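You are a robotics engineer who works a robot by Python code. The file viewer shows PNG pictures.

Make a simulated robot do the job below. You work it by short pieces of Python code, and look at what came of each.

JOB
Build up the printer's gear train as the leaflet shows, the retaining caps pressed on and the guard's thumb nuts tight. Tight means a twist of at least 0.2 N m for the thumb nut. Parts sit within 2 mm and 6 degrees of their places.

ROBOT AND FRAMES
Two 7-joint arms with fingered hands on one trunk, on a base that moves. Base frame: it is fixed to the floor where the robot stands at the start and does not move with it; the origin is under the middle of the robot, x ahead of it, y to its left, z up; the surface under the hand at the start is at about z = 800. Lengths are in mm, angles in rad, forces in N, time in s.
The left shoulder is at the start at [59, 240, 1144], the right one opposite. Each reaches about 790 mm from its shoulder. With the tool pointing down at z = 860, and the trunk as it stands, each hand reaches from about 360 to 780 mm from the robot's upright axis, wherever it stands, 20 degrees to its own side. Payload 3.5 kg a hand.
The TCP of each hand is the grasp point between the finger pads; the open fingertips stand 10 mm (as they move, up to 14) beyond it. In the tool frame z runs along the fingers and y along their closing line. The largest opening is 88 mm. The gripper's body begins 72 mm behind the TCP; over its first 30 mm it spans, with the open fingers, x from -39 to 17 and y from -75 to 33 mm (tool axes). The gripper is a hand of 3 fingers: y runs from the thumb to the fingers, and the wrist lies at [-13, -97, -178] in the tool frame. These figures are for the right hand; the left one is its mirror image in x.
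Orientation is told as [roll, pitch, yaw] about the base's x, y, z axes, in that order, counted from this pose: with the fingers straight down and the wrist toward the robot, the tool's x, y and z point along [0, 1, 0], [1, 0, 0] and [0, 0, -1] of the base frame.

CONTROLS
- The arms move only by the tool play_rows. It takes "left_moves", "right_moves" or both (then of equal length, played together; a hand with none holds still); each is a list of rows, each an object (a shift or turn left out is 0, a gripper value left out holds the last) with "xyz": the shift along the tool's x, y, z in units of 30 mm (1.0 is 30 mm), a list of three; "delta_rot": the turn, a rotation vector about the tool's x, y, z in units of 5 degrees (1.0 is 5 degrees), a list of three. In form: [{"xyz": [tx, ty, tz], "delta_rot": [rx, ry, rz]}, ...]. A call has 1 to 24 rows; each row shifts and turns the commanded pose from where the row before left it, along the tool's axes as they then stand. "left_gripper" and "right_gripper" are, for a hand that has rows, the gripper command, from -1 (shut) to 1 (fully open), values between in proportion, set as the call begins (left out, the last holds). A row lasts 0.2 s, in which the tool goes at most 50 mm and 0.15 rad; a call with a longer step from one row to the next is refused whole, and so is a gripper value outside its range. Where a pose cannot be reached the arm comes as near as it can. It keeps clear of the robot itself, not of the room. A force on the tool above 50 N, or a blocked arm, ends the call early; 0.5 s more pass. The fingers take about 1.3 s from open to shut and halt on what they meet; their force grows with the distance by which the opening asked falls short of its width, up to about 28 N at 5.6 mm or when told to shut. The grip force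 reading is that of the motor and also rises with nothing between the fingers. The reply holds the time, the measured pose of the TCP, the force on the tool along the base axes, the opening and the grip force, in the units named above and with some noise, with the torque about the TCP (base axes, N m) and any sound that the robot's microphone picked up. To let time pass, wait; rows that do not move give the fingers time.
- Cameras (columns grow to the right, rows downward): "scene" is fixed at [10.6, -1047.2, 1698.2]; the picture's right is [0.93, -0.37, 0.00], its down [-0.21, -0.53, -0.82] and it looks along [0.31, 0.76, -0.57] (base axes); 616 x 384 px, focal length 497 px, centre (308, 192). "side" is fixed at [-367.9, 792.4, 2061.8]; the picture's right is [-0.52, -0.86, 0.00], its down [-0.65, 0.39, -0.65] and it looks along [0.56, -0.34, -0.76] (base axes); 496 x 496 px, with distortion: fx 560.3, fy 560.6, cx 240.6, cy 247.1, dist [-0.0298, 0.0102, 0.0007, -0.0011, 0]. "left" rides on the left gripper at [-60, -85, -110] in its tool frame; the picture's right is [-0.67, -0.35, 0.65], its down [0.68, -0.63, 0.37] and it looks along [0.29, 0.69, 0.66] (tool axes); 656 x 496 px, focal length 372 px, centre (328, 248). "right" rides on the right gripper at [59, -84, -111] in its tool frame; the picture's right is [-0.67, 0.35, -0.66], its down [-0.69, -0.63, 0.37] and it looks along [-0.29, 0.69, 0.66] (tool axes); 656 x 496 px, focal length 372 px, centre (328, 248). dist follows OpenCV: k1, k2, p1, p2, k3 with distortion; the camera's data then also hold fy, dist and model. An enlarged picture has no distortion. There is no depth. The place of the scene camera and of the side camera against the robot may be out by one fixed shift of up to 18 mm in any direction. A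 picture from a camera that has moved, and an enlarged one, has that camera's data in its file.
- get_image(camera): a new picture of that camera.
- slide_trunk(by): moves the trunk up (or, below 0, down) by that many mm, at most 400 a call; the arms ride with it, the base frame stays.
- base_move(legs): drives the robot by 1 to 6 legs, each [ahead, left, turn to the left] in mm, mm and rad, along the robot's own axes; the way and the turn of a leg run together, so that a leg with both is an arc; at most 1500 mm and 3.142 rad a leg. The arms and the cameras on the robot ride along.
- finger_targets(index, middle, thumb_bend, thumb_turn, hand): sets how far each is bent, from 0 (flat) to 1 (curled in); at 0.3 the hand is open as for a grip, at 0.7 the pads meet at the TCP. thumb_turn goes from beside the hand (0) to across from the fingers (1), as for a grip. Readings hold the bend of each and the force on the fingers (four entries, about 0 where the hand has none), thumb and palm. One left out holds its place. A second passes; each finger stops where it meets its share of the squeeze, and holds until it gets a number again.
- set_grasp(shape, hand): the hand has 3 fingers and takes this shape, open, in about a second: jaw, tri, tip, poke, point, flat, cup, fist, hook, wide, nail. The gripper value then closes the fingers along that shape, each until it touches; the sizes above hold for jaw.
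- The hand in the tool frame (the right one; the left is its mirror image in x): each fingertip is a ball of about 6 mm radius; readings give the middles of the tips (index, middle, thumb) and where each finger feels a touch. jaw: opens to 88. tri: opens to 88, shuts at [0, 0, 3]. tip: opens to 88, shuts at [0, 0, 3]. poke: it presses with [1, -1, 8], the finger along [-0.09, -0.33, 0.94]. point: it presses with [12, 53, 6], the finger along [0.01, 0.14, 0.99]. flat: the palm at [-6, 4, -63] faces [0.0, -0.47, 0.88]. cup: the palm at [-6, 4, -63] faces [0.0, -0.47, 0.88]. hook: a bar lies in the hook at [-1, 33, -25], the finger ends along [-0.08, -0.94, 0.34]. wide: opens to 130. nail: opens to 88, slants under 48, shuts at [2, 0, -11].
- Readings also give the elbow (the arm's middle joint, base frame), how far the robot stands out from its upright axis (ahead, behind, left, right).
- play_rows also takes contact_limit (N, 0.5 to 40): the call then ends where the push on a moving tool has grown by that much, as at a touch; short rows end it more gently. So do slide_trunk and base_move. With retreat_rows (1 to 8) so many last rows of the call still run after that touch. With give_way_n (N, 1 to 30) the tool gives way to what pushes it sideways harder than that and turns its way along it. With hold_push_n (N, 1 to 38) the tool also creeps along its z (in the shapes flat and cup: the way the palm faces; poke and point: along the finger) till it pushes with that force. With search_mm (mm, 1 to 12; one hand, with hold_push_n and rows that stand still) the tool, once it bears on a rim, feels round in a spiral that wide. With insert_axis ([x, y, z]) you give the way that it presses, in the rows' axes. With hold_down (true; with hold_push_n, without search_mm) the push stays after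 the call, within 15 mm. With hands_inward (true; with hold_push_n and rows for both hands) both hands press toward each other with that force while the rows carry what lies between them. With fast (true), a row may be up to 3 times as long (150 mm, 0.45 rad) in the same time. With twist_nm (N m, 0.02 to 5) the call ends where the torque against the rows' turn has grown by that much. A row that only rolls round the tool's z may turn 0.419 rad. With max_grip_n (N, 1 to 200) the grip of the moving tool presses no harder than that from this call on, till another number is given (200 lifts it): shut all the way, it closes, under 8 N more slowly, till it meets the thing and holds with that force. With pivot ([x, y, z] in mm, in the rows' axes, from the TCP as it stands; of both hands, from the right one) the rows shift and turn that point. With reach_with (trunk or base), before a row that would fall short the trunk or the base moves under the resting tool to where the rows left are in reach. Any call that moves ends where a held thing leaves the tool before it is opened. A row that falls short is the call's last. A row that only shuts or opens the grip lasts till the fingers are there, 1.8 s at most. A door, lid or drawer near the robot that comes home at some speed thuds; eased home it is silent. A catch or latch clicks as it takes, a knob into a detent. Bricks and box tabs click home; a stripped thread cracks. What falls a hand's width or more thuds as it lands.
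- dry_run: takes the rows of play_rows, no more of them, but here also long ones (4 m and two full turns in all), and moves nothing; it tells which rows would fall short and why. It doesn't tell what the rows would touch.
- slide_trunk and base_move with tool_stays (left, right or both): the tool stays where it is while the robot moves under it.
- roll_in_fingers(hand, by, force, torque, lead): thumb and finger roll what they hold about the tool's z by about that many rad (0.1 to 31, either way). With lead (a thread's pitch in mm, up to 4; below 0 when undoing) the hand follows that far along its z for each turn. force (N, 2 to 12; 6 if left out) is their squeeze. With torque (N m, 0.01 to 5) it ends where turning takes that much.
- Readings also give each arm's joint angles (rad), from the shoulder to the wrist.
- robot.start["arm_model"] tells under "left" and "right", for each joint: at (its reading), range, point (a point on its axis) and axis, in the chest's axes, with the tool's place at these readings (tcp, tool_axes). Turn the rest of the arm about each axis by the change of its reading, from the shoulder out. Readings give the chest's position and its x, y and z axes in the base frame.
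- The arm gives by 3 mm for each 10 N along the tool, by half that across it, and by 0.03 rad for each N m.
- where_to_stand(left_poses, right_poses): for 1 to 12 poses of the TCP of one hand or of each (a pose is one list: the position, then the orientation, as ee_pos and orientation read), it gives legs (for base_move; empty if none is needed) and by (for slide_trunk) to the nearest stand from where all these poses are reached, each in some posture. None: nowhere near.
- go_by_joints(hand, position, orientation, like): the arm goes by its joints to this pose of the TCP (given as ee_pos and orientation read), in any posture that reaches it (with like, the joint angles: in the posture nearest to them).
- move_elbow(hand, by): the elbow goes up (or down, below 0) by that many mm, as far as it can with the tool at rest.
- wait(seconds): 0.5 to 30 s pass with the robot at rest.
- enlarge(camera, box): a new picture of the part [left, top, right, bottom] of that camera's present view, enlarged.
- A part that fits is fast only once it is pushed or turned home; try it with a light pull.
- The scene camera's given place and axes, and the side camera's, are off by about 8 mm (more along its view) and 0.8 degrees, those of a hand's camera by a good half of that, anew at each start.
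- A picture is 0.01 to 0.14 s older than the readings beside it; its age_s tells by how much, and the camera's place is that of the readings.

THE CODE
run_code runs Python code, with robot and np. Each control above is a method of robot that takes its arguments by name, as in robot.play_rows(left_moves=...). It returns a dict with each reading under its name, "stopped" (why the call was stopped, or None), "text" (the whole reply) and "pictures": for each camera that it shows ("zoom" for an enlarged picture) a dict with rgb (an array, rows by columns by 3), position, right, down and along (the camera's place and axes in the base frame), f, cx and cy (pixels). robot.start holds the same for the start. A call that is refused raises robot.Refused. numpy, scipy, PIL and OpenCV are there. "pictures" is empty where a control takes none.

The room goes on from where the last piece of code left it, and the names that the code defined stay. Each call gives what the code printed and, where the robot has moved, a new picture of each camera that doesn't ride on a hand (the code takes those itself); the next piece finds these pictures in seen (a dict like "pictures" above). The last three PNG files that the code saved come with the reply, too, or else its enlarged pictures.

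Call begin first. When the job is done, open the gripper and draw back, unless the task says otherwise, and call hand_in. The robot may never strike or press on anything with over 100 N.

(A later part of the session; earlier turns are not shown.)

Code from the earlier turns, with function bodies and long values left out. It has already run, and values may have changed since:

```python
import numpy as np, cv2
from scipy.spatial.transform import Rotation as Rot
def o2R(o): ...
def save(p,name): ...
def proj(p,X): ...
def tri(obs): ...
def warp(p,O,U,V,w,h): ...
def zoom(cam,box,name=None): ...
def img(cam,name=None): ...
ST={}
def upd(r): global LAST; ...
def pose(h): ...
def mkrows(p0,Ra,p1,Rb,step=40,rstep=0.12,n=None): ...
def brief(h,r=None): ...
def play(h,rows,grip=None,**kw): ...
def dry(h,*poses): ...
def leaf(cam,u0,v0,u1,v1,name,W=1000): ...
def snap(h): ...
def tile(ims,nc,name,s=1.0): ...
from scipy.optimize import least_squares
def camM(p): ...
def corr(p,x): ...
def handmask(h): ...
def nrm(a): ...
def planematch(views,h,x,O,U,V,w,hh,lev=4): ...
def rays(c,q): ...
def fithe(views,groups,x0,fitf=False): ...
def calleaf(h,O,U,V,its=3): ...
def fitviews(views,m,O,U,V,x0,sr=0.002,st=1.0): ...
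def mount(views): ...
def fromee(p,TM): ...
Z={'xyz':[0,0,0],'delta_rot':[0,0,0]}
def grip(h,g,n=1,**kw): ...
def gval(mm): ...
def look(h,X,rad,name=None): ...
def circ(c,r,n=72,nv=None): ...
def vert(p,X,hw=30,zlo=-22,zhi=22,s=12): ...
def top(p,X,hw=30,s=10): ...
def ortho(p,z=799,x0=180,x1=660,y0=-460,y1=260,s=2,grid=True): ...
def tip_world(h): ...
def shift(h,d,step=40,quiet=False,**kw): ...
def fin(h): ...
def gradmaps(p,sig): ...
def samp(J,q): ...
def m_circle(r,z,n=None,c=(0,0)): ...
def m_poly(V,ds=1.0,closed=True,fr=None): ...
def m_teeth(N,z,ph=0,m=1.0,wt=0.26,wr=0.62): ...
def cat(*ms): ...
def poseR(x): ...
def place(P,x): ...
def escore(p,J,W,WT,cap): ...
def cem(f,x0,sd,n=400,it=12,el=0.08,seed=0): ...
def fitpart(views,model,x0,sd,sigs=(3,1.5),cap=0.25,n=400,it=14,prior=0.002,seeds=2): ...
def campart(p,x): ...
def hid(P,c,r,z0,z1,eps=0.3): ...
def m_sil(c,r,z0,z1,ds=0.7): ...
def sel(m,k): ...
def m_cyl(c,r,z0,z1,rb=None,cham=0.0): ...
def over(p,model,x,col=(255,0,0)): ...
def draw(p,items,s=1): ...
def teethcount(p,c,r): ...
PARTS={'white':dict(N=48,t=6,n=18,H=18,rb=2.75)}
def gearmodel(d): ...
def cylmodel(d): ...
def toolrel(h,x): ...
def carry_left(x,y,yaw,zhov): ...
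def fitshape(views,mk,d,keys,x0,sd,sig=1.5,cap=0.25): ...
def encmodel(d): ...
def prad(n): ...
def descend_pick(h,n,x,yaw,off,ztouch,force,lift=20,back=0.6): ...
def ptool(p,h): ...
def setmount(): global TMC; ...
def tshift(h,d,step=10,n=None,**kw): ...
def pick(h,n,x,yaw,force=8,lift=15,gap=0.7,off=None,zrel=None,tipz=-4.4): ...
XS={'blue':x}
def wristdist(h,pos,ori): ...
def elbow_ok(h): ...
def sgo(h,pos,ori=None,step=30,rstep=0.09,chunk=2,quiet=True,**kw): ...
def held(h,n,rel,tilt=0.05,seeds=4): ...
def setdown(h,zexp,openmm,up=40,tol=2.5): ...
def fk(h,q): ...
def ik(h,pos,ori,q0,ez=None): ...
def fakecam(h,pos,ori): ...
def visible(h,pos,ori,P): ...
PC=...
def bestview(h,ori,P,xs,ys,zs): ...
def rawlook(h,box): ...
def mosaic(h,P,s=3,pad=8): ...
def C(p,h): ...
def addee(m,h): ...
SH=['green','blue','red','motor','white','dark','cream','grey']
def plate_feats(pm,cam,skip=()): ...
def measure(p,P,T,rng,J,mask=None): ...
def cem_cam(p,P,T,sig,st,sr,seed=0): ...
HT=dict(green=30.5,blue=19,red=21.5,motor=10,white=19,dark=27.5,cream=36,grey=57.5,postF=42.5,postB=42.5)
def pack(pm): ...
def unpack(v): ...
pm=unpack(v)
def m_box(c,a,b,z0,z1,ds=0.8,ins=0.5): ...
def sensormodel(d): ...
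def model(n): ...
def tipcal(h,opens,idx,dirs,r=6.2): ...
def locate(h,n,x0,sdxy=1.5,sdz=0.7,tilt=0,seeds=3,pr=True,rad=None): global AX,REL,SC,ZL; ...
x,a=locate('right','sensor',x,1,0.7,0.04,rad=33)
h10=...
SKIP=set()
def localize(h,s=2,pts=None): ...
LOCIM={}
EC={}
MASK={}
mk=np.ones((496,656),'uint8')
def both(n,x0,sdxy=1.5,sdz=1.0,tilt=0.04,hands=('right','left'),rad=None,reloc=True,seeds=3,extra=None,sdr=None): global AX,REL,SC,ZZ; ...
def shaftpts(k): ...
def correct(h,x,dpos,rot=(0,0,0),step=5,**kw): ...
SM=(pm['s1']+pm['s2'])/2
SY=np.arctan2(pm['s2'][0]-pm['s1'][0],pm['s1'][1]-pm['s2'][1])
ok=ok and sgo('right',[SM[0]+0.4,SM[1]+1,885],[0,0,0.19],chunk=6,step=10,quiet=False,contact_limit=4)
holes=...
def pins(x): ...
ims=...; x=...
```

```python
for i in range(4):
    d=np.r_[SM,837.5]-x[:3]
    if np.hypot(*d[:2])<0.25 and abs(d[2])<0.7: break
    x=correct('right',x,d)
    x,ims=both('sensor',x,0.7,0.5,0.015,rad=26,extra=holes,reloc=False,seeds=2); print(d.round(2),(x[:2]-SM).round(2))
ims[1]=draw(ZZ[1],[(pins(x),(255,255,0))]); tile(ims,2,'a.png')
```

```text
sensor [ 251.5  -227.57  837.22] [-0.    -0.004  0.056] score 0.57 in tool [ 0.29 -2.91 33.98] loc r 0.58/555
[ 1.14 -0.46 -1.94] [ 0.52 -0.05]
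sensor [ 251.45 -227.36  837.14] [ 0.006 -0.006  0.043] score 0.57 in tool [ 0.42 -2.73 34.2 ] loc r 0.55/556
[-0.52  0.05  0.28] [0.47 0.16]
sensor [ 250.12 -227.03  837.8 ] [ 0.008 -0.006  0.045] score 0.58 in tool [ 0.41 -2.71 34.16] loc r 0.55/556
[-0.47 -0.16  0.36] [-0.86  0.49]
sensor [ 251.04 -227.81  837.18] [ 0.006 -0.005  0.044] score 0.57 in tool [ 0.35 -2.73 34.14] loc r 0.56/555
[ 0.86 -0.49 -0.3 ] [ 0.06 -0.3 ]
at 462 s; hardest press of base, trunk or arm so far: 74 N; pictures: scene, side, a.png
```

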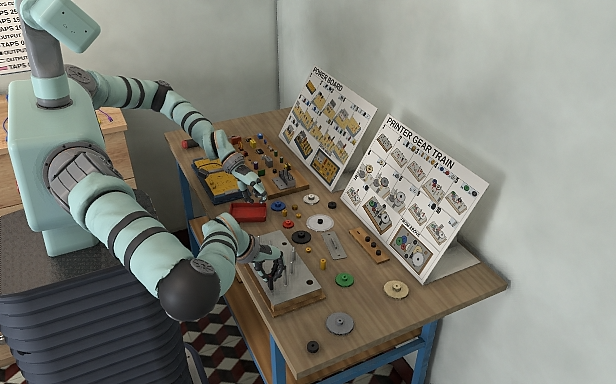

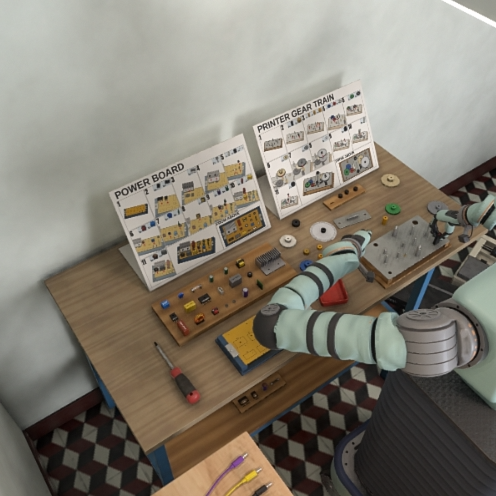

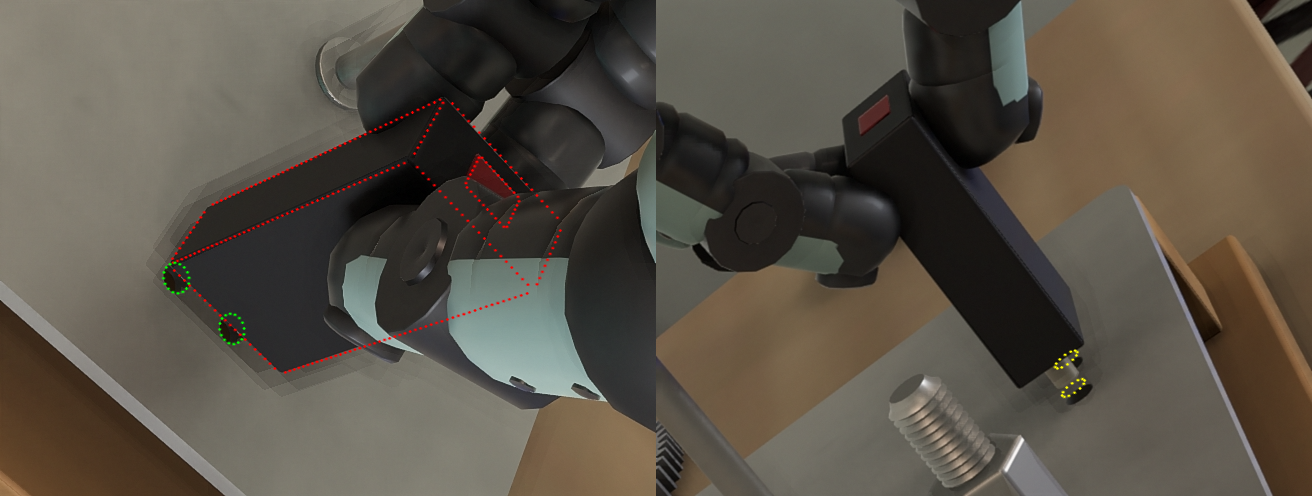

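```python
z0=pose('right')[0][2]
r=tshift('right',[0,0,-9],step=0.75,contact_limit=4); print(brief('right'),fin('right')); print([l for l in r['text'].split('\n') if 'heard' in l])
x[2]+=pose('right')[0][2]-z0
x,ims=both('sensor',x,0.7,1,0.015,rad=26,reloc=False,seeds=2); print((x[:2]-SM).round(2)); tile([ims[0],ZZ[1]],2,'a.png')
```

```text
right t=464.0 pos [253.1, -225.0, 869.2] ori [-0.022, -0.032, 0.091] F [-0.1, 0.0, 1.3] M [0.04, -0.02, 0.05] open 3.6 grip 9.9 stop=stopped in row 9 (right hand): the force on the tool changed by as much as was asked; the commanded pose now lies on the row's line, as far along as the tool got tips [[7.4, 9.4, 3.4], [-8.5, 6.9, 3.9], [-0.4, -8.8, 1.8]] f [3.5, 6.1, 0.0, 0.1, 9.8, 0.0] touch [[7.1, 5.1, 3.5], [-6.1, 3.5, 3.3], [0.6, -5.4, 3.0]]
[]
sensor [ 251.18 -227.86  834.48] [-0.034  0.017 -0.042] score 0.54 in tool [-0.28 -3.53 33.85] loc r 0.55/545
[ 0.2  -0.35]
at 464 s; hardest press of base, trunk or arm so far: 74 N; pictures: scene, side, a.png
```

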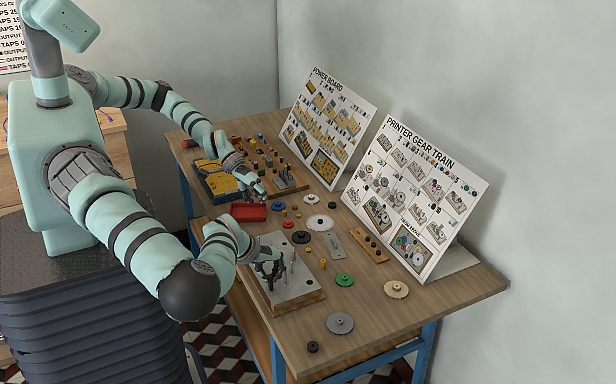

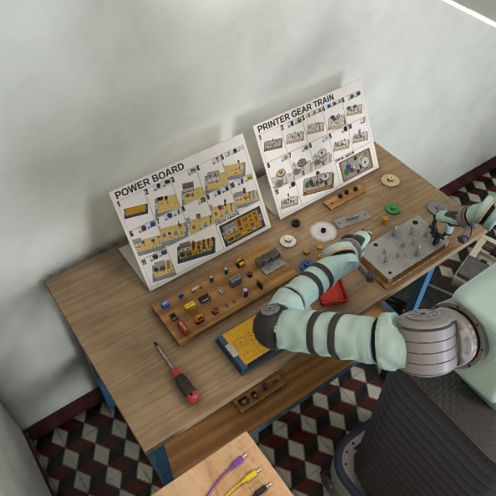

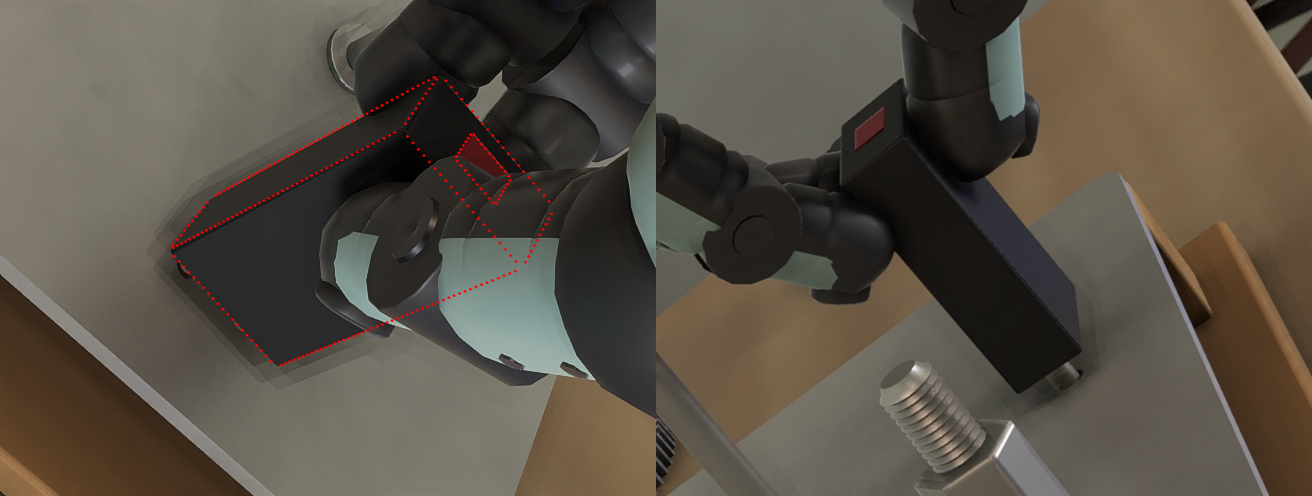

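```python
tshift('right',[0,0,3.5],step=1.5); x[2]+=2.5
x,ims=both('sensor',x,0.7,1,0.015,rad=26,reloc=False,seeds=2)
for i in range(5):
    d=np.r_[SM,836]-x[:3]; rot=np.array([-x[3],-x[4],SY-x[5]])
    if np.hypot(*d[:2])<0.3 and abs(d[2])<1 and abs(rot[2])<0.025 and np.abs(rot[:2]).max()<0.015: break
    rot[np.abs(rot)<[0.01,0.01,0.02]]=0
    x=correct('right',x,d*[0.8,0.8,1],rot)
    x,ims=both('sensor',x,0.7,0.5,0.015,rad=26,extra=holes,reloc=False,seeds=2); print(d.round(2),rot.round(3),(x[:2]-SM).round(2))
tile([ims[0],ZZ[1]],2,'a.png')
```

```text
sensor [ 250.24 -227.84  836.84] [-0.025  0.016 -0.016] score 0.61 in tool [-0.04 -3.67 34.13] loc r 0.57/555
sensor [ 251.2  -227.44  835.78] [-0.003  0.002  0.065] score 0.59 in tool [-0.08 -3.64 34.12] loc r 0.56/557
[ 0.74  0.32 -0.84] [ 0.025 -0.016  0.089] [0.22 0.08]
at 466 s; hardest press of base, trunk or arm so far: 74 N; pictures: scene, side, a.png
```

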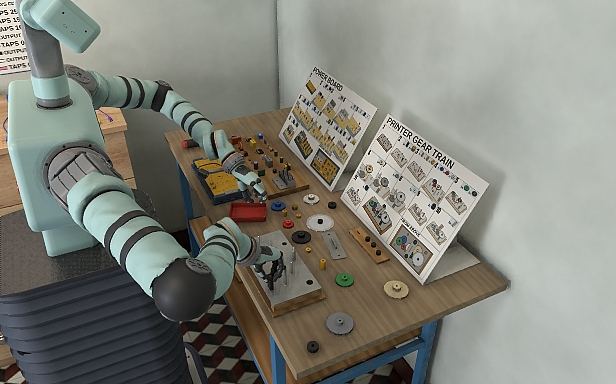

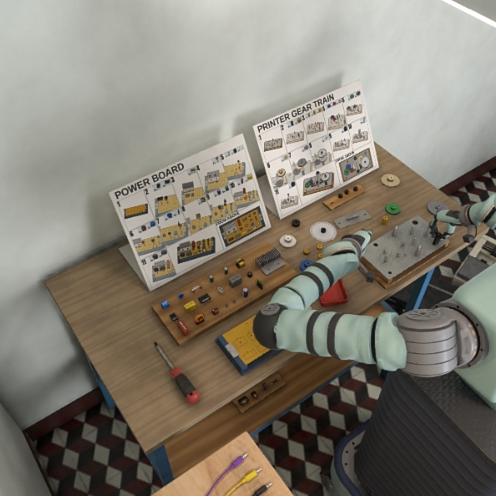

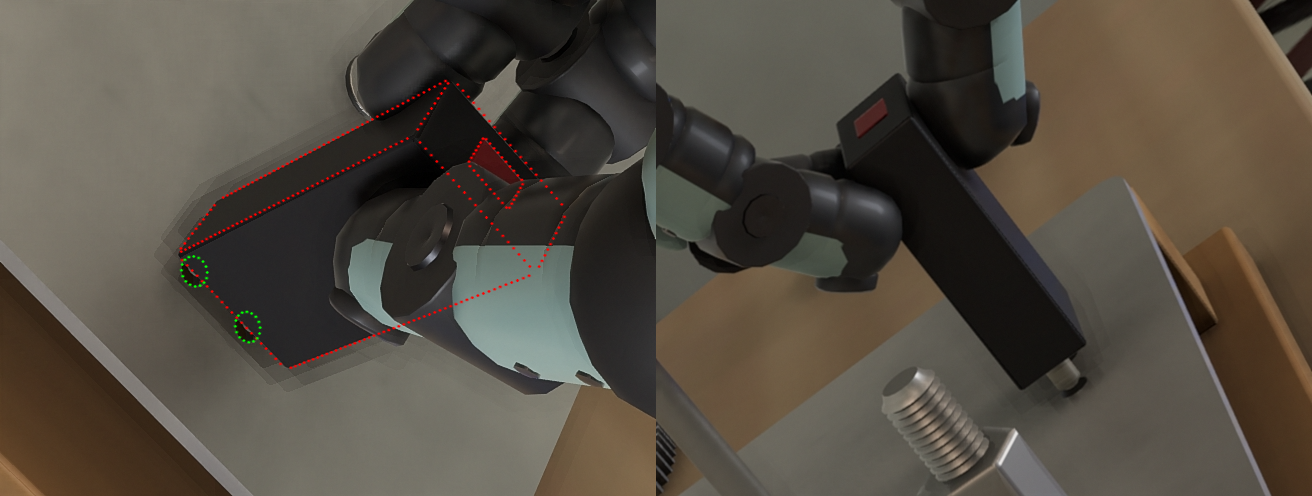

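```python
def heard(r): return [l for l in r['text'].split('\n') if 'heard' in l]
for i in range(5):
    r=tshift('right',[0,0,-1.5],step=0.5,contact_limit=6); print(brief('right')[:175],heard(r))
    if r['stopped']: break
x[2]=pose('right')[0][2]-34.5
x,ims=both('sensor',x,0.7,1.2,0.015,rad=26,reloc=False,seeds=2); print((x[:2]-SM).round(2)); tile([ims[0],ZZ[1]],2,'a.png')
```

```text
right t=466.6 pos [252.1, -226.7, 868.8] ori [-0.004, -0.05, 0.179] F [-0.2, -0.2, -0.7] M [0.0, -0.03, -0.02] open 3.7 grip 9.3 stop=None []
right t=467.4 pos [252.1, -227.4, 867.8] ori [-0.004, -0.05, 0.179] F [-0.2, 0.3, -0.2] M [0.04, 0.01, 0.01] open 3.7 grip 9.9 stop=None []
right t=468.5 pos [253.1, -225.8, 866.1] ori [-0.004, -0.05, 0.179] F [0.3, -0.3, -0.7] M [0.0, 0.0, 0.03] open 3.7 grip 10.1 stop=None []
right t=469.3 pos [252.0, -228.2, 865.7] ori [-0.004, -0.05, 0.179] F [-0.4, 0.2, -0.4] M [-0.03, 0.02, 0.02] open 3.6 grip 10.3 stop=None []
right t=470.1 pos [252.0, -225.0, 863.9] ori [-0.004, -0.052, 0.179] F [-1.3, -1.4, 3.4] M [-0.01, -0.04, 0.01] open 3.6 grip 10.4 stop=None ['heard: snap']
sensor [ 251.   -227.83  830.01] [-0.008 -0.001  0.07 ] score 0.55 in tool [-0.21 -4.05 33.71] loc r 0.54/534
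[ 0.02 -0.31]
at 470 s; hardest press of base, trunk or arm so far: 74 N; pictures: scene, side, a.png
```

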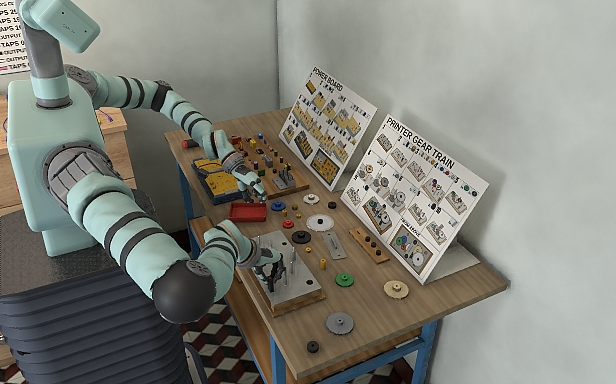

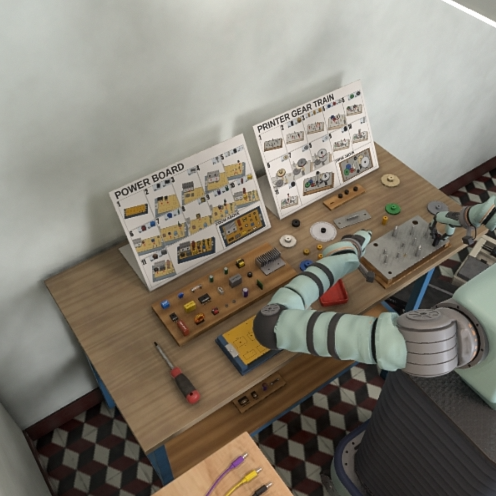

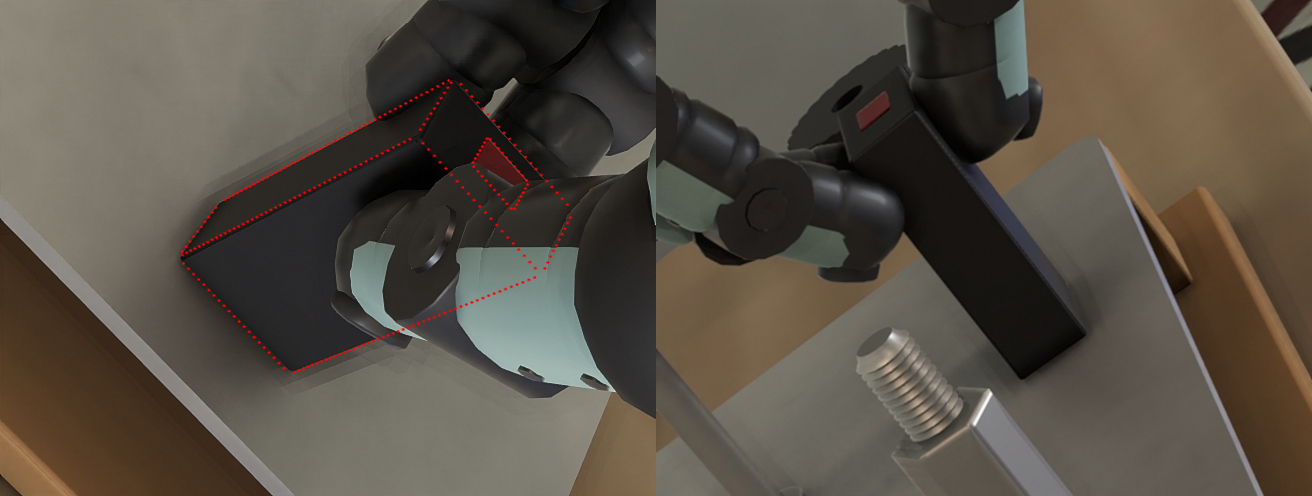

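```python
r=tshift('right',[0,0,-1.2],step=0.4,contact_limit=6); print(brief('right')[:175],heard(r))
for i in range(8):
    r=tshift('right',[0,0,0.7],step=0.35); r=play('right',[Z,Z]); print(ST['right_ee_pos'],ST.get('right_mean force'),heard(r))
    if ST['right_mean force'][2]<-1.8: break
tshift('right',[0,0,-0.7]); grip('right',gval(18),3); print(fin('right'))
r=tshift('right',[-3,0,60],step=6,contact_limit=4); print(brief('right'))
x,ims=both('sensor',[*SM,830,0,0,SY],0.5,0.5,0.01,rad=28,reloc=False,seeds=2); tile([ims[0],ims[1]],2,'a.png')
```

```text
right t=470.9 pos [252.2, -224.9, 863.7] ori [-0.003, -0.053, 0.177] F [-2.5, -3.4, 6.9] M [0.01, -0.14, -0.04] open 3.7 grip 10.4 stop=None []
[252.4, -225.1, 863.8] [-2.53, -0.33, 4.67] []
[252.3, -225.2, 864.0] [-0.94, -0.21, 2.27] []
[252.2, -225.2, 864.0] [-0.09, 0.15, 1.91] []
[252.4, -225.0, 864.3] [-1.21, -1.06, -0.32] []
[252.3, -225.3, 864.4] [-0.48, -0.24, -1.29] []
[252.5, -226.0, 865.6] [-0.98, 0.37, -4.42] []
tips [[7.6, 15.2, 2.3], [-8.1, 14.4, 3.0], [-0.2, -15.9, 1.6]] f [0.1, 13.8, 0.1, 0.0, 0.1, 0.1] touch [None, [-6.5, 41.2, -20.5], None]
right t=480.8 pos [249.9, -227.6, 874.5] ori [-0.002, -0.06, 0.172] F [-5.8, -5.6, 6.8] M [0.09, -0.33, -0.21] open 20.7 grip 0.0 stop=stopped in row 3 (right hand): the force on the tool changed by as much as was asked; the commanded pose now lies on the row's line, as far along as the tool got
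sensor [ 251.45 -228.26  829.03] [0.004 0.006 0.178] score 0.50 in tool [ 0.89 -1.77 44.28] loc r 0.52/571
at 481 s; hardest press of base, trunk or arm so far: 74 N; pictures: scene, side, a.png
```

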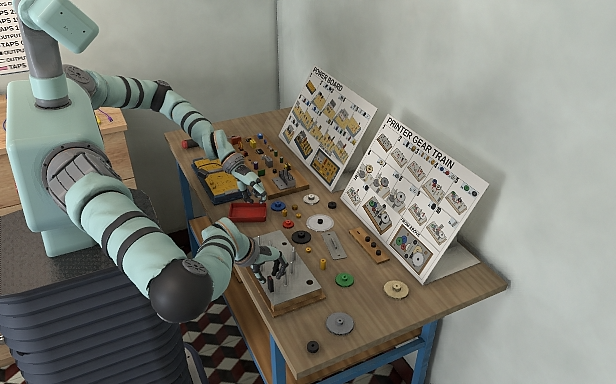

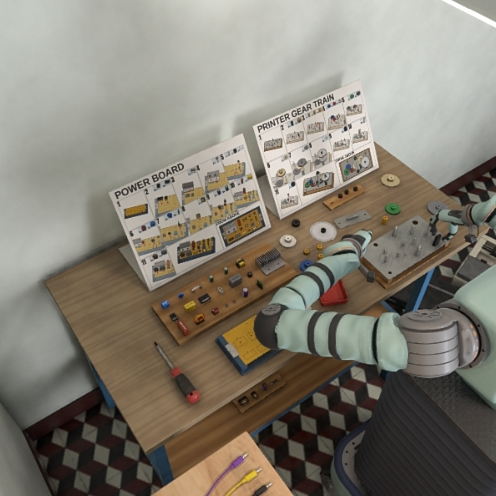

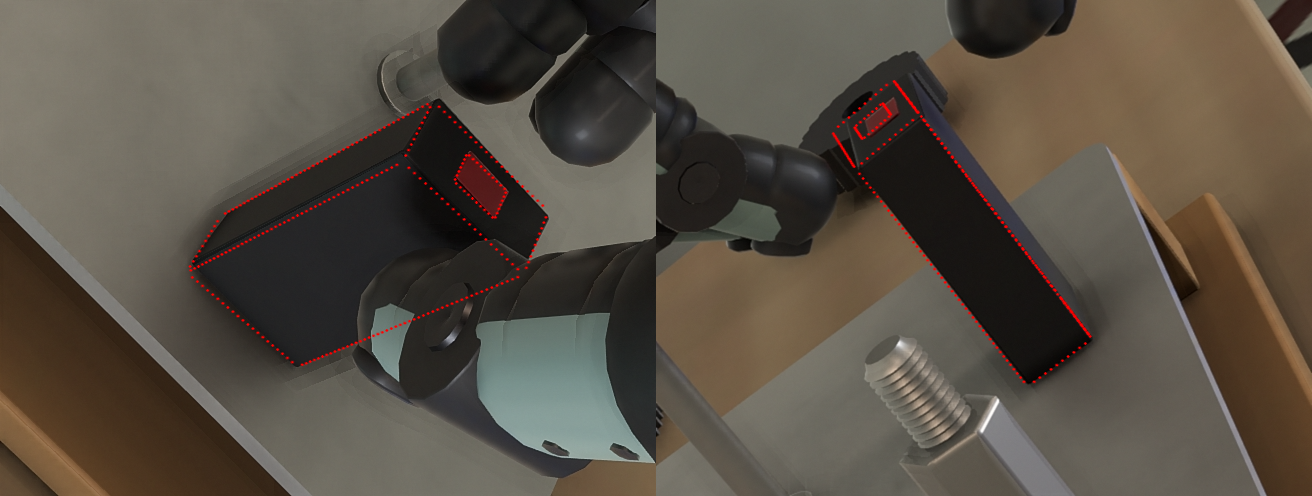

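```python
print(fin('right'))
r=tshift('right',[-2,0,6],step=2); print(brief('right'),fin('right'))
r=tshift('right',[0,0,40],step=8,contact_limit=5); print(brief('right'),fin('right'))
old=EC['left'].copy()
x,ims=both('sensor',[*SM,830,0,0,SY],0.5,0.5,0.01,rad=28,reloc=True,seeds=2); tile([ims[0],ims[1]],2,'a.png'); print(old,EC['left'],EC['right'])
```

```text
tips [[7.6, 15.2, 2.3], [-7.2, 19.3, 3.5], [-0.2, -15.9, 1.6]] f [0.0, 10.3, 0.0, 0.0, 0.0, 0.1] touch [None, [-4.5, 38.8, -10.8], None]
right t=482.1 pos [250.1, -225.8, 877.5] ori [-0.001, -0.051, 0.181] F [-0.4, -0.1, -0.2] M [0.01, 0.02, 0.01] open 20.1 grip 0.1 stop=None tips [[7.6, 15.2, 2.3], [-7.4, 17.5, 4.4], [-0.2, -15.9, 1.6]] f [0.1, 0.1, 0.1, 0.0, 0.0, 0.0] touch None
right t=484.1 pos [250.1, -226.5, 915.6] ori [-0.002, -0.05, 0.178] F [-0.2, -0.2, -0.7] M [-0.01, 0.03, 0.03] open 19.2 grip 0.0 stop=None tips [[7.6, 15.2, 2.3], [-7.4, 14.7, 4.5], [-0.2, -15.9, 1.6]] f [0.0, 0.0, 0.0, 0.0, 0.0, 0.0] touch None
sensor [ 251.19 -228.08  830.02] [-0.002 -0.004  0.078] score 0.73 in tool [-0.5  -4.79 86.65] loc r 0.51/669 l 0.60/882
[ 0.00079997 -0.0015091   0.00224964  0.46154566 -1.20758853 -0.19725206] [ 0.00108589 -0.00062765  0.00387998  0.01533258 -1.03213053  1.40369677] [-0.00065492 -0.00014232 -0.00192168 -0.46331245 -0.98391423  0.1675182 ]
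at 484 s; hardest press of base, trunk or arm so far: 74 N; pictures: scene, side, a.png
```

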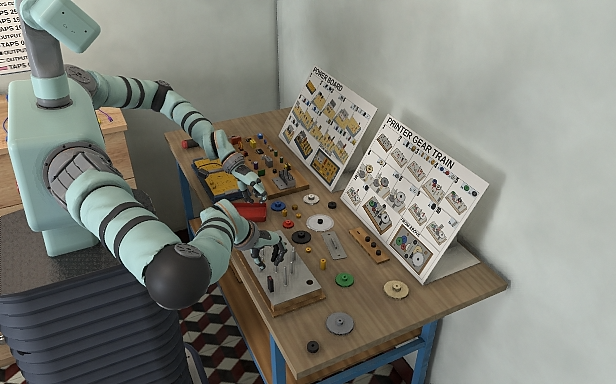

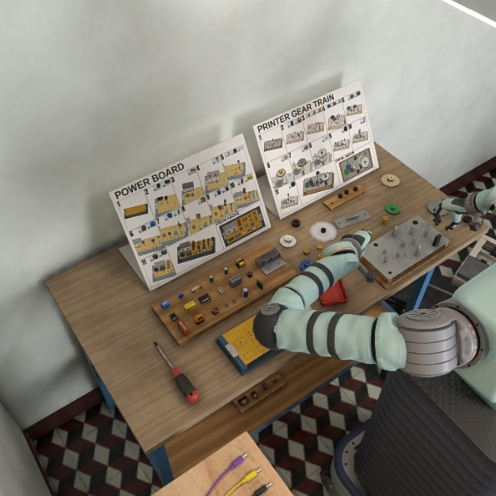

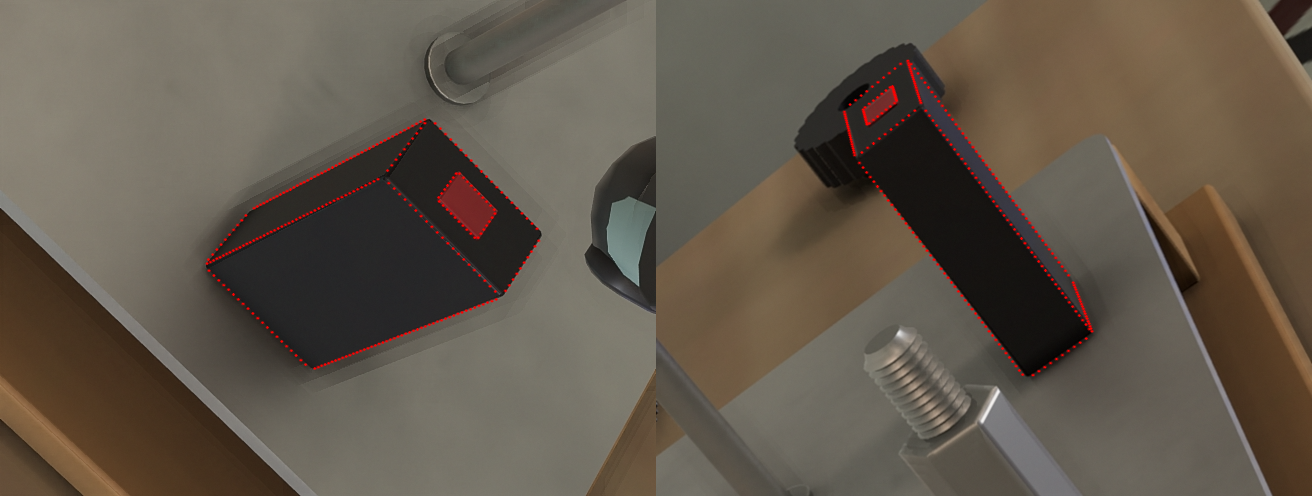

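```python
sgo('right',[330,-200,935],[0,0,0.4],chunk=4,quiet=False)
c=C(img('left'),'left'); print(c['position'],proj(c,np.array([330,-200,960.])))
def profile(name):
    p,R=pose('right'); pts=p+np.array([[0,y,z] for y in(-90,90) for z in(-90,20)])@R.T
    m=mosaic('left',pts,s=3); s=5
    a=warp(m,p+R@[0,-90,-90],R[:,1]/s,R[:,2]/s,180*s,110*s).copy()
    for y in range(-80,90,10): cv2.line(a,((y+90)*s,0),((y+90)*s,110*s),(255,255,0) if y==0 else (255,255,255),1); cv2.putText(a,str(y),((y+90)*s+2,12),0,0.4,(255,255,0),1)
    for z in range(-80,20,10): cv2.line(a,(0,(z+90)*s),(180*s,(z+90)*s),(255,255,0) if z==0 else (255,255,255),1); cv2.putText(a,str(z),(2,(z+90)*s-2),0,0.4,(255,255,0),1)
    return a
sgo('left',[290,60,940],[0,-0.6,-1.0],chunk=3,quiet=False)
c=C(img('left'),'left'); d=pose('right')[0]-c['position']; print(c['position'],np.arctan2(d[1],d[0]))
sgo('right',[330,-200,935],[0,0,np.arctan2(d[1],d[0])+np.pi/2],chunk=4,quiet=False)
grip('right',gval(12),3); a1=profile('tri')
upd(robot.set_grasp(shape='nail',hand='right')); grip('right',gval(12),3); a2=profile('nail'); print(fin('right'))
grip('right',gval(26),3); a3=profile('nail'); print(fin('right'))
tile([a1,a2,a3],2,'a.png')
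```

```text
right t=485.1 pos [330.7, -199.2, 938.3] ori [0.003, -0.001, 0.399] F [0.0, 0.9, 0.2] M [-0.02, 0.0, -0.01] open 19.2 grip 0.1 stop=None elbow [81.9, -472.4, 1193.7] j [0.963, 1.408, -1.136, 2.155, 1.134, -0.983, 1.166]
[189.58973955  95.99631024 978.5822592 ] [341.49105812  59.95151846]
elbow raised [132.1, 453.8, 1186.9]
left t=487.9 pos [289.9, 59.4, 939.8] ori [0.0, -0.6, -1.002] F [0.5, -0.1, -0.8] M [-0.02, 0.0, 0.02] open 25.8 grip 0.1 stop=None elbow [132.1, 453.8, 1186.9] j [1.363, 0.977, -1.78, 2.056, -0.663, -0.476, 2.281]
[168.93231514 140.29793297 988.09689724] -1.1260066065189935
right t=488.5 pos [330.0, -199.8, 934.9] ori [-0.001, 0.003, 0.442] F [0.0, -0.4, -0.3] M [0.06, 0.02, -0.02] open 19.2 grip 0.1 stop=None elbow [82.1, -475.6, 1195.1] j [0.963, 1.414, -1.145, 2.142, 1.155, -0.944, 1.089]
tips [[1.7, 11.8, -10.5], [-7.2, -3.4, -40.2], [2.0, -13.5, -11.7]] f [0.0, 0.0, 0.0, 0.0, 0.1, 0.0] touch None
tips [[0.4, 18.6, -10.4], [-7.1, -2.8, -38.3], [2.3, -20.2, -11.2]] f [0.1, 0.0, 0.1, 0.0, 0.0, 0.0] touch None
at 494 s; hardest press of base, trunk or arm so far: 74 N; pictures: scene, side, a.png
```

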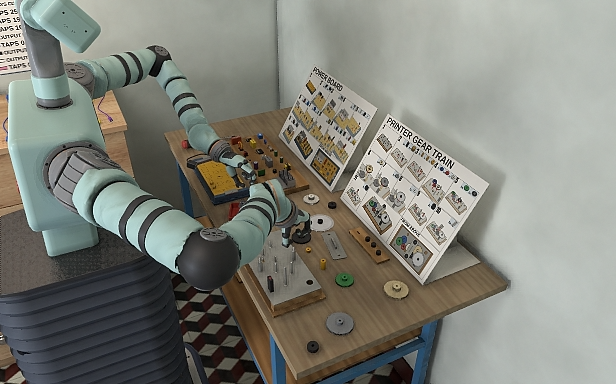

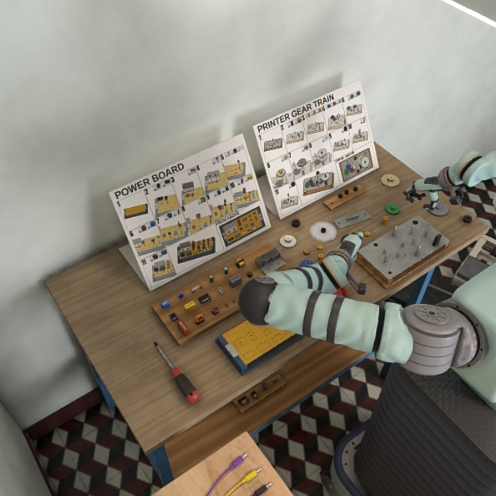

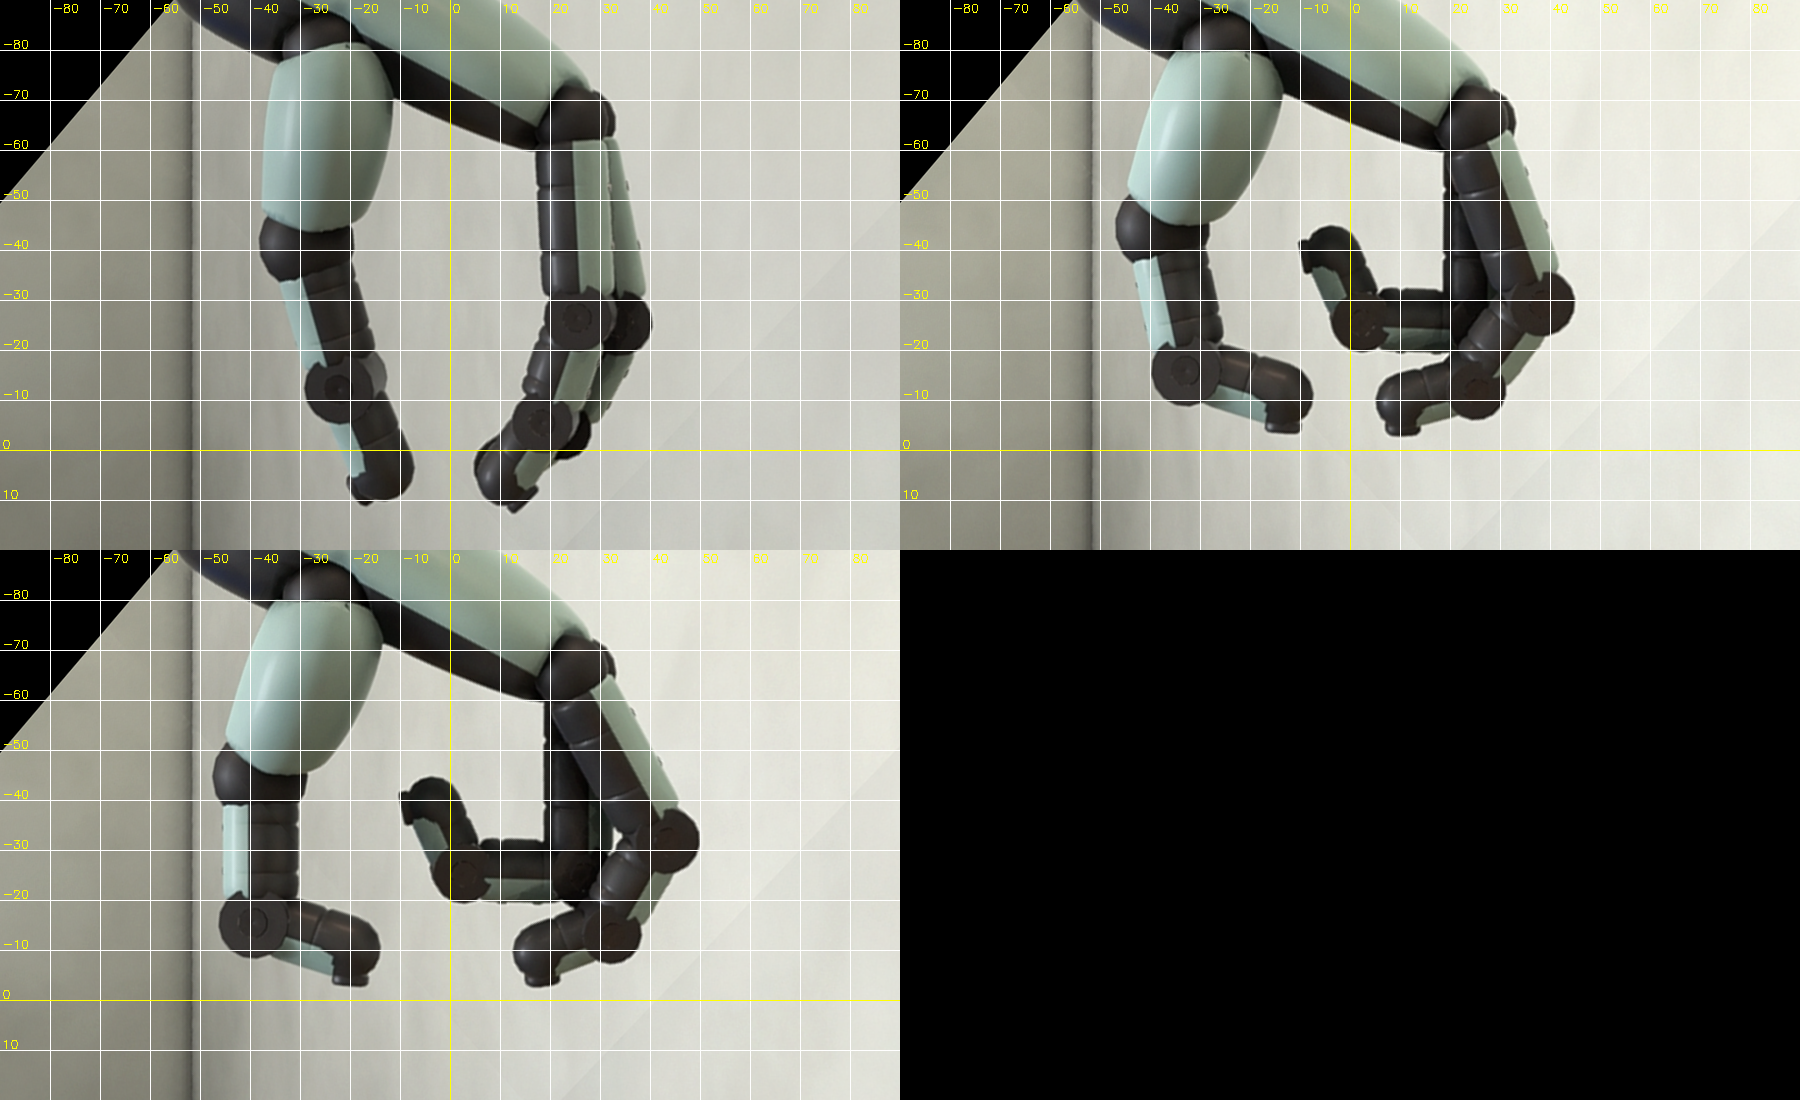

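```python
h11=r'''
def handpts(shape,w):
    yi=w/2+5.7; yt=-(w/2+7.3)
    if shape=='nail':
        ch=[[(1.5,yi,-10.3,6.7),(1.5,yi+14,-12.8,7),(1.5,yi+27,-30,7),(4,25,-67,8)],[(2,yt,-11,7.2),(2,yt-19.5,-16,8),(2,-38,-44,10),(0,-28,-70,14)],[(-7,-3,-39,6.5),(-7,2,-25.5,6.3),(-7,26,-26,6.5),(-9,26,-66,8)]]
    else:
        yi=w/2+5.5; yt=-(w/2+6.5); xi=7.3 if shape=='tri' else 0
        ch=[[(xi,yi,4,7.3),(xi,yi+7.5,-5.5,7),(xi,yi+14,-26,7),(6,25,-67,8)],[(0,yt,3.3,7.3),(0,yt-9,-12,7.5),(0,-24-w*.4,-41,10),(0,-25,-70,14)]]
        ch.append([(-7.3,yi,4,7.3),(-7.3,yi+12,-4,7),(-7.3,yi+24,-26,7),(-9,26,-66,8)] if shape=='tri' else [(-7,-3,-39,6.5),(-7,2,-25.5,6.3),(-7,26,-26,6.5),(-9,26,-66,8)])
    o=[]
    for c in ch:
        c=np.array(c,float)
        for a,b in zip(c[:-1],c[1:]): o+=[a+(b-a)*t for t in np.linspace(0,1,7)]
    return np.array(o)
def clearance(pos,yaw,shape,ws,obst,ori=None):
    R=o2R(ori if ori is not None else [0,0,yaw]); best=(99,None)
    for w in ws:
        hp=handpts(shape,w); P=np.asarray(pos)+hp[:,:3]@R.T
        for n,(x,y,r,zt) in obst.items():
            d=np.hypot(np.maximum(np.hypot(P[:,0]-x,P[:,1]-y)-r,0),np.maximum(P[:,2]-zt,0))-hp[:,3]
            if d.min()<best[0]: best=(round(float(d.min()),1),n)
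    return best
def plate_obst(skip=()):
    o={k:(*pm[k][:2],1.6 if k=='motor' else 2.5,830+HT[k]) for k in SH}
    for k in('postF','postB'): o[k]=(*pm[k],3,872.5); o[k+'hex']=(*pm[k],5.8,863)
    for s in(-4.5,4.5): o['sensor%+d'%s]=(SM[0]-s*0.074,SM[1]+s,6.3,869)
    o.update(PUT)
    return {k:v for k,v in o.items() if k not in skip}
def yawscan(xy,ztcp,shape,ws,obst,off=(2,-2),yaws=np.arange(-0.5,1.75,0.15)):
    out=[]
    for yaw in yaws:
        R=o2R([0,0,yaw]); p=np.r_[xy[:2],ztcp]-R@[off[0],off[1],0]; c=clearance(p,yaw,shape,ws,obst); out.append('%.2f:%s(%s)'%(yaw,c[0],c[1]))
    print(' '.join(out))
LPARK=([350,270,1010],[0,-0.1,-0.8]); LOBS=([345,75,912],[0,-0.3,-1.3])
def lpark():
    if np.linalg.norm(pose('left')[0]-LPARK[0])>15: return sgo('left',*LPARK,chunk=3)
    return True
def lobs(P=None):
    P=P or LOBS
    if np.linalg.norm(pose('left')[0]-P[0])>6: return sgo('left',*P,chunk=3)
    return True
'''
PUT={}
open('h11.py','w').write(h11); exec(h11)
print(visible('left',*LOBS,np.r_[PC,[[290,-225,905],[250,-154,890],[341,-147,890],[275,-59,880]]]),fakecam('left',*LOBS)['position'])
yawscan(pm['motor'],830.5+0,'nail',(14,24),plate_obst(['motor']))
lpark(); print(ST['left_joint angles'],ST['left_elbow'])
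print(dry('right',([420,0,900],[0,0,0.5]),([437,98,850],[0,0,0.5]),([437,98,798],[0,0,0.5])).split('\n')[0])
sgo('right',[420,0,910],[0,0,0.5],chunk=4) and sgo('right',[432,96,850],[0,0,0.5],chunk=4,quiet=False)
z=look('right',[437,98,806],20); p=C(img('right'),'right')
tile([top(z,[437,98,812],16,18),vert(z,[437,98,806],16,-16,16,18),p],3,'a.png')
```

```text
[ True  True  True  True  True  True  True  True  True  True  True] [256.79376801 168.39900421 999.34888372]
-0.50:-7.0(white) -0.35:-6.9(white) -0.20:-2.3(white) -0.05:1.1(white) 0.10:2.5(white) 0.25:5.2(white) 0.40:7.2(postFhex) 0.55:2.6(postFhex) 0.70:-2.3(postFhex) 0.85:-7.3(postFhex) 1.00:-9.3(postF) 1.15:-9.3(postF) 1.30:-7.2(postFhex) 1.45:-6.2(red) 1.60:-2.6(red)
[2.087, 1.251, -2.384, 1.89, -0.435, 0.199, 2.159] [74.5, 470.6, 1351.3]
every row is in reach
right t=502.6 pos [430.8, 93.8, 849.6] ori [0.003, 0.003, 0.505] F [-0.8, -0.3, -0.1] M [0.01, -0.02, 0.0] open 25.9 grip 0.1 stop=None elbow [210.4, -207.5, 1091.1] j [1.229, 0.349, -1.272, 1.192, 1.026, -1.049, 1.126]
at 503 s; hardest press of base, trunk or arm so far: 74 N; pictures: scene, side, a.png
```

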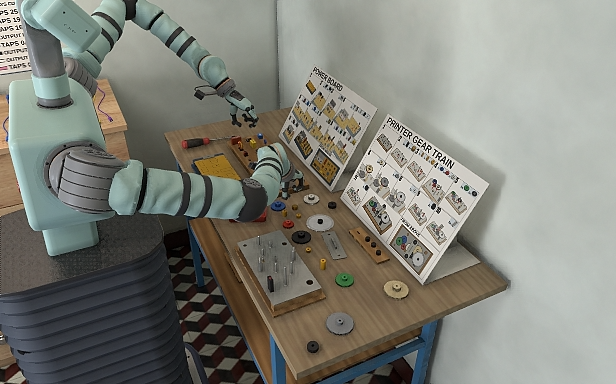

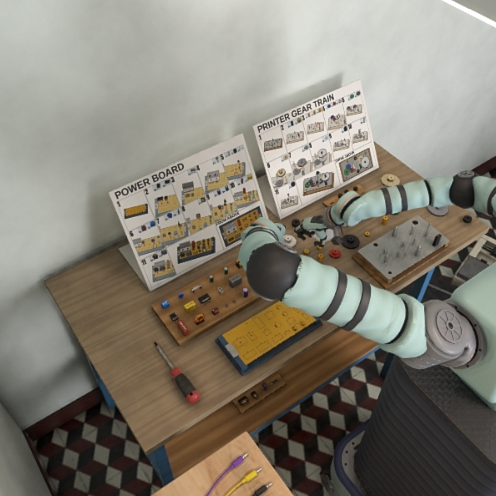

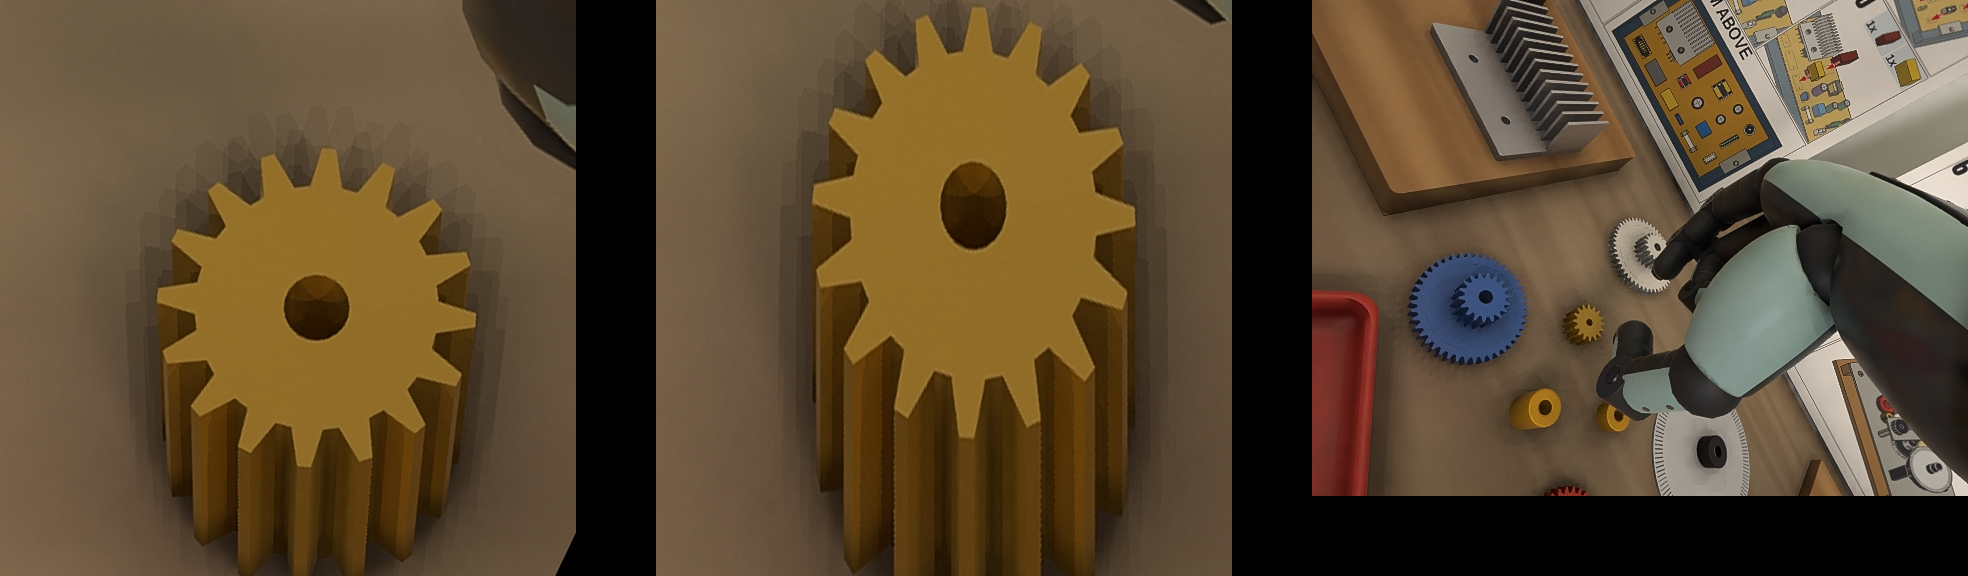

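```python
def pinmodel(d):
    def f(p,x):
        c=campart(p,x); N=int(d['N']); b=m_teeth(N,0); u=c[:2]/np.linalg.norm(c[:2]); rr=np.linalg.norm(b[0][:,:2],axis=1)
        b=sel(b,(b[0][:,:2]@u)/rr>0.8); o=[]
        for k in range(N):
            for da in(-.13,.13):
                a=(k+da)*2*np.pi/N; v=np.array([np.cos(a),np.sin(a)])
                if v@u>0.1 and k%2==0: o.append(m_poly([(*(v*(N/2+1)),0.5),(*(v*(N/2+1)),d['H']-0.5)],1.5,False))
        return cat(m_teeth(N,d['H']),m_circle(d['rb'],d['H'],30),b,*o)
    return f
def model(n):
    d=PARTS[n]
    return d['mk'](d) if 'mk' in d else sensormodel(d) if 'box' in d else gearmodel(d) if 'N' in d else encmodel(d) if 'R' in d else cylmodel(d)
d0=dict(N=16,H=12,rb=1.8)
x,s=fitpart([z],lambda p,x:cat(m_teeth(16,12),m_circle(1.8,12,30)),[435.9,96.4,800,0,0,0],[.5,.5,0.01,0,0,0.12],seeds=4); print(x,s)
best=[]
for H in(10,11,12,13):
    x1,s=fitpart([z],pinmodel(dict(d0,H=H)),x+[0,0,12-H,0,0,0],[.5,.5,0.7,0,0,0.02],sigs=(2,1.2)); print(H,x1.round(2),round(s,3)); best.append((s,H,x1))
s,H,x=max(best,key=lambda t:t[0]); PARTS['pinion']=dict(d0,H=H,mk=pinmodel); XS['pinion']=x
save(over(z,model('pinion'),x),'a.png')
TAB={'spM':(396.4,74.4,7,818),'spS1':(431.5,52,7,808.5),'blue':(392.8,125.7,23,806),'bluehub':(392.8,125.7,10,817),'white':(501.3,119.5,25,806),'whitehub':(501.3,119.5,10,817),'enc':(480,3,40,801.5),'enchub':(480,3,8,809.5),'nut1':(548,62,13,812),'red':(388,28,17,806),'redhub':(388,28,7.5,815),'dark':(404,-41,28,806),'darkhub':(404,-41,10,817),'spS2':(399,-103,7,808.5),'spL':(412,-176,7,828),'pinion':(436,96.4,9,812)}
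for k in np.arange(0,1.01,0.125):
    TAB['tray%.2f'%k]=(355-k*24,135-k*70,4,828); TAB['board%.2f'%k]=(362+160*k,182+10*k,6,820)
def tabobst(*skip): return {k:v for k,v in TAB.items() if not any(k.startswith(s) for s in skip)}
yawscan(x[:2],796.5,'nail',(14,28),tabobst('pinion'))
```

```text
[435.93259735  96.43917378 799.9994734    0.           0.          -0.07904612] 0.9296338671851377
10 [436.76  96.41 800.89   0.     0.    -0.08] 0.792
11 [436.7   96.41 799.96   0.     0.    -0.08] 0.807
12 [436.81  96.4  798.84   0.     0.    -0.08] 0.728
13 [436.73  96.41 797.92   0.     0.    -0.08] 0.72
-0.50:-3.5(blue) -0.35:-2.9(blue) -0.20:-2.1(blue) -0.05:0.1(blue) 0.10:3.0(spM) 0.25:-2.4(spM) 0.40:-6.7(spM) 0.55:-7.6(spM) 0.70:-4.0(spM) 0.85:1.1(spM) 1.00:5.3(spS1) 1.15:0.0(spS1) 1.30:-3.6(spS1) 1.45:-4.0(spS1) 1.60:-3.7(spS1)
at 503 s; hardest press of base, trunk or arm so far: 74 N; pictures: a.png
```

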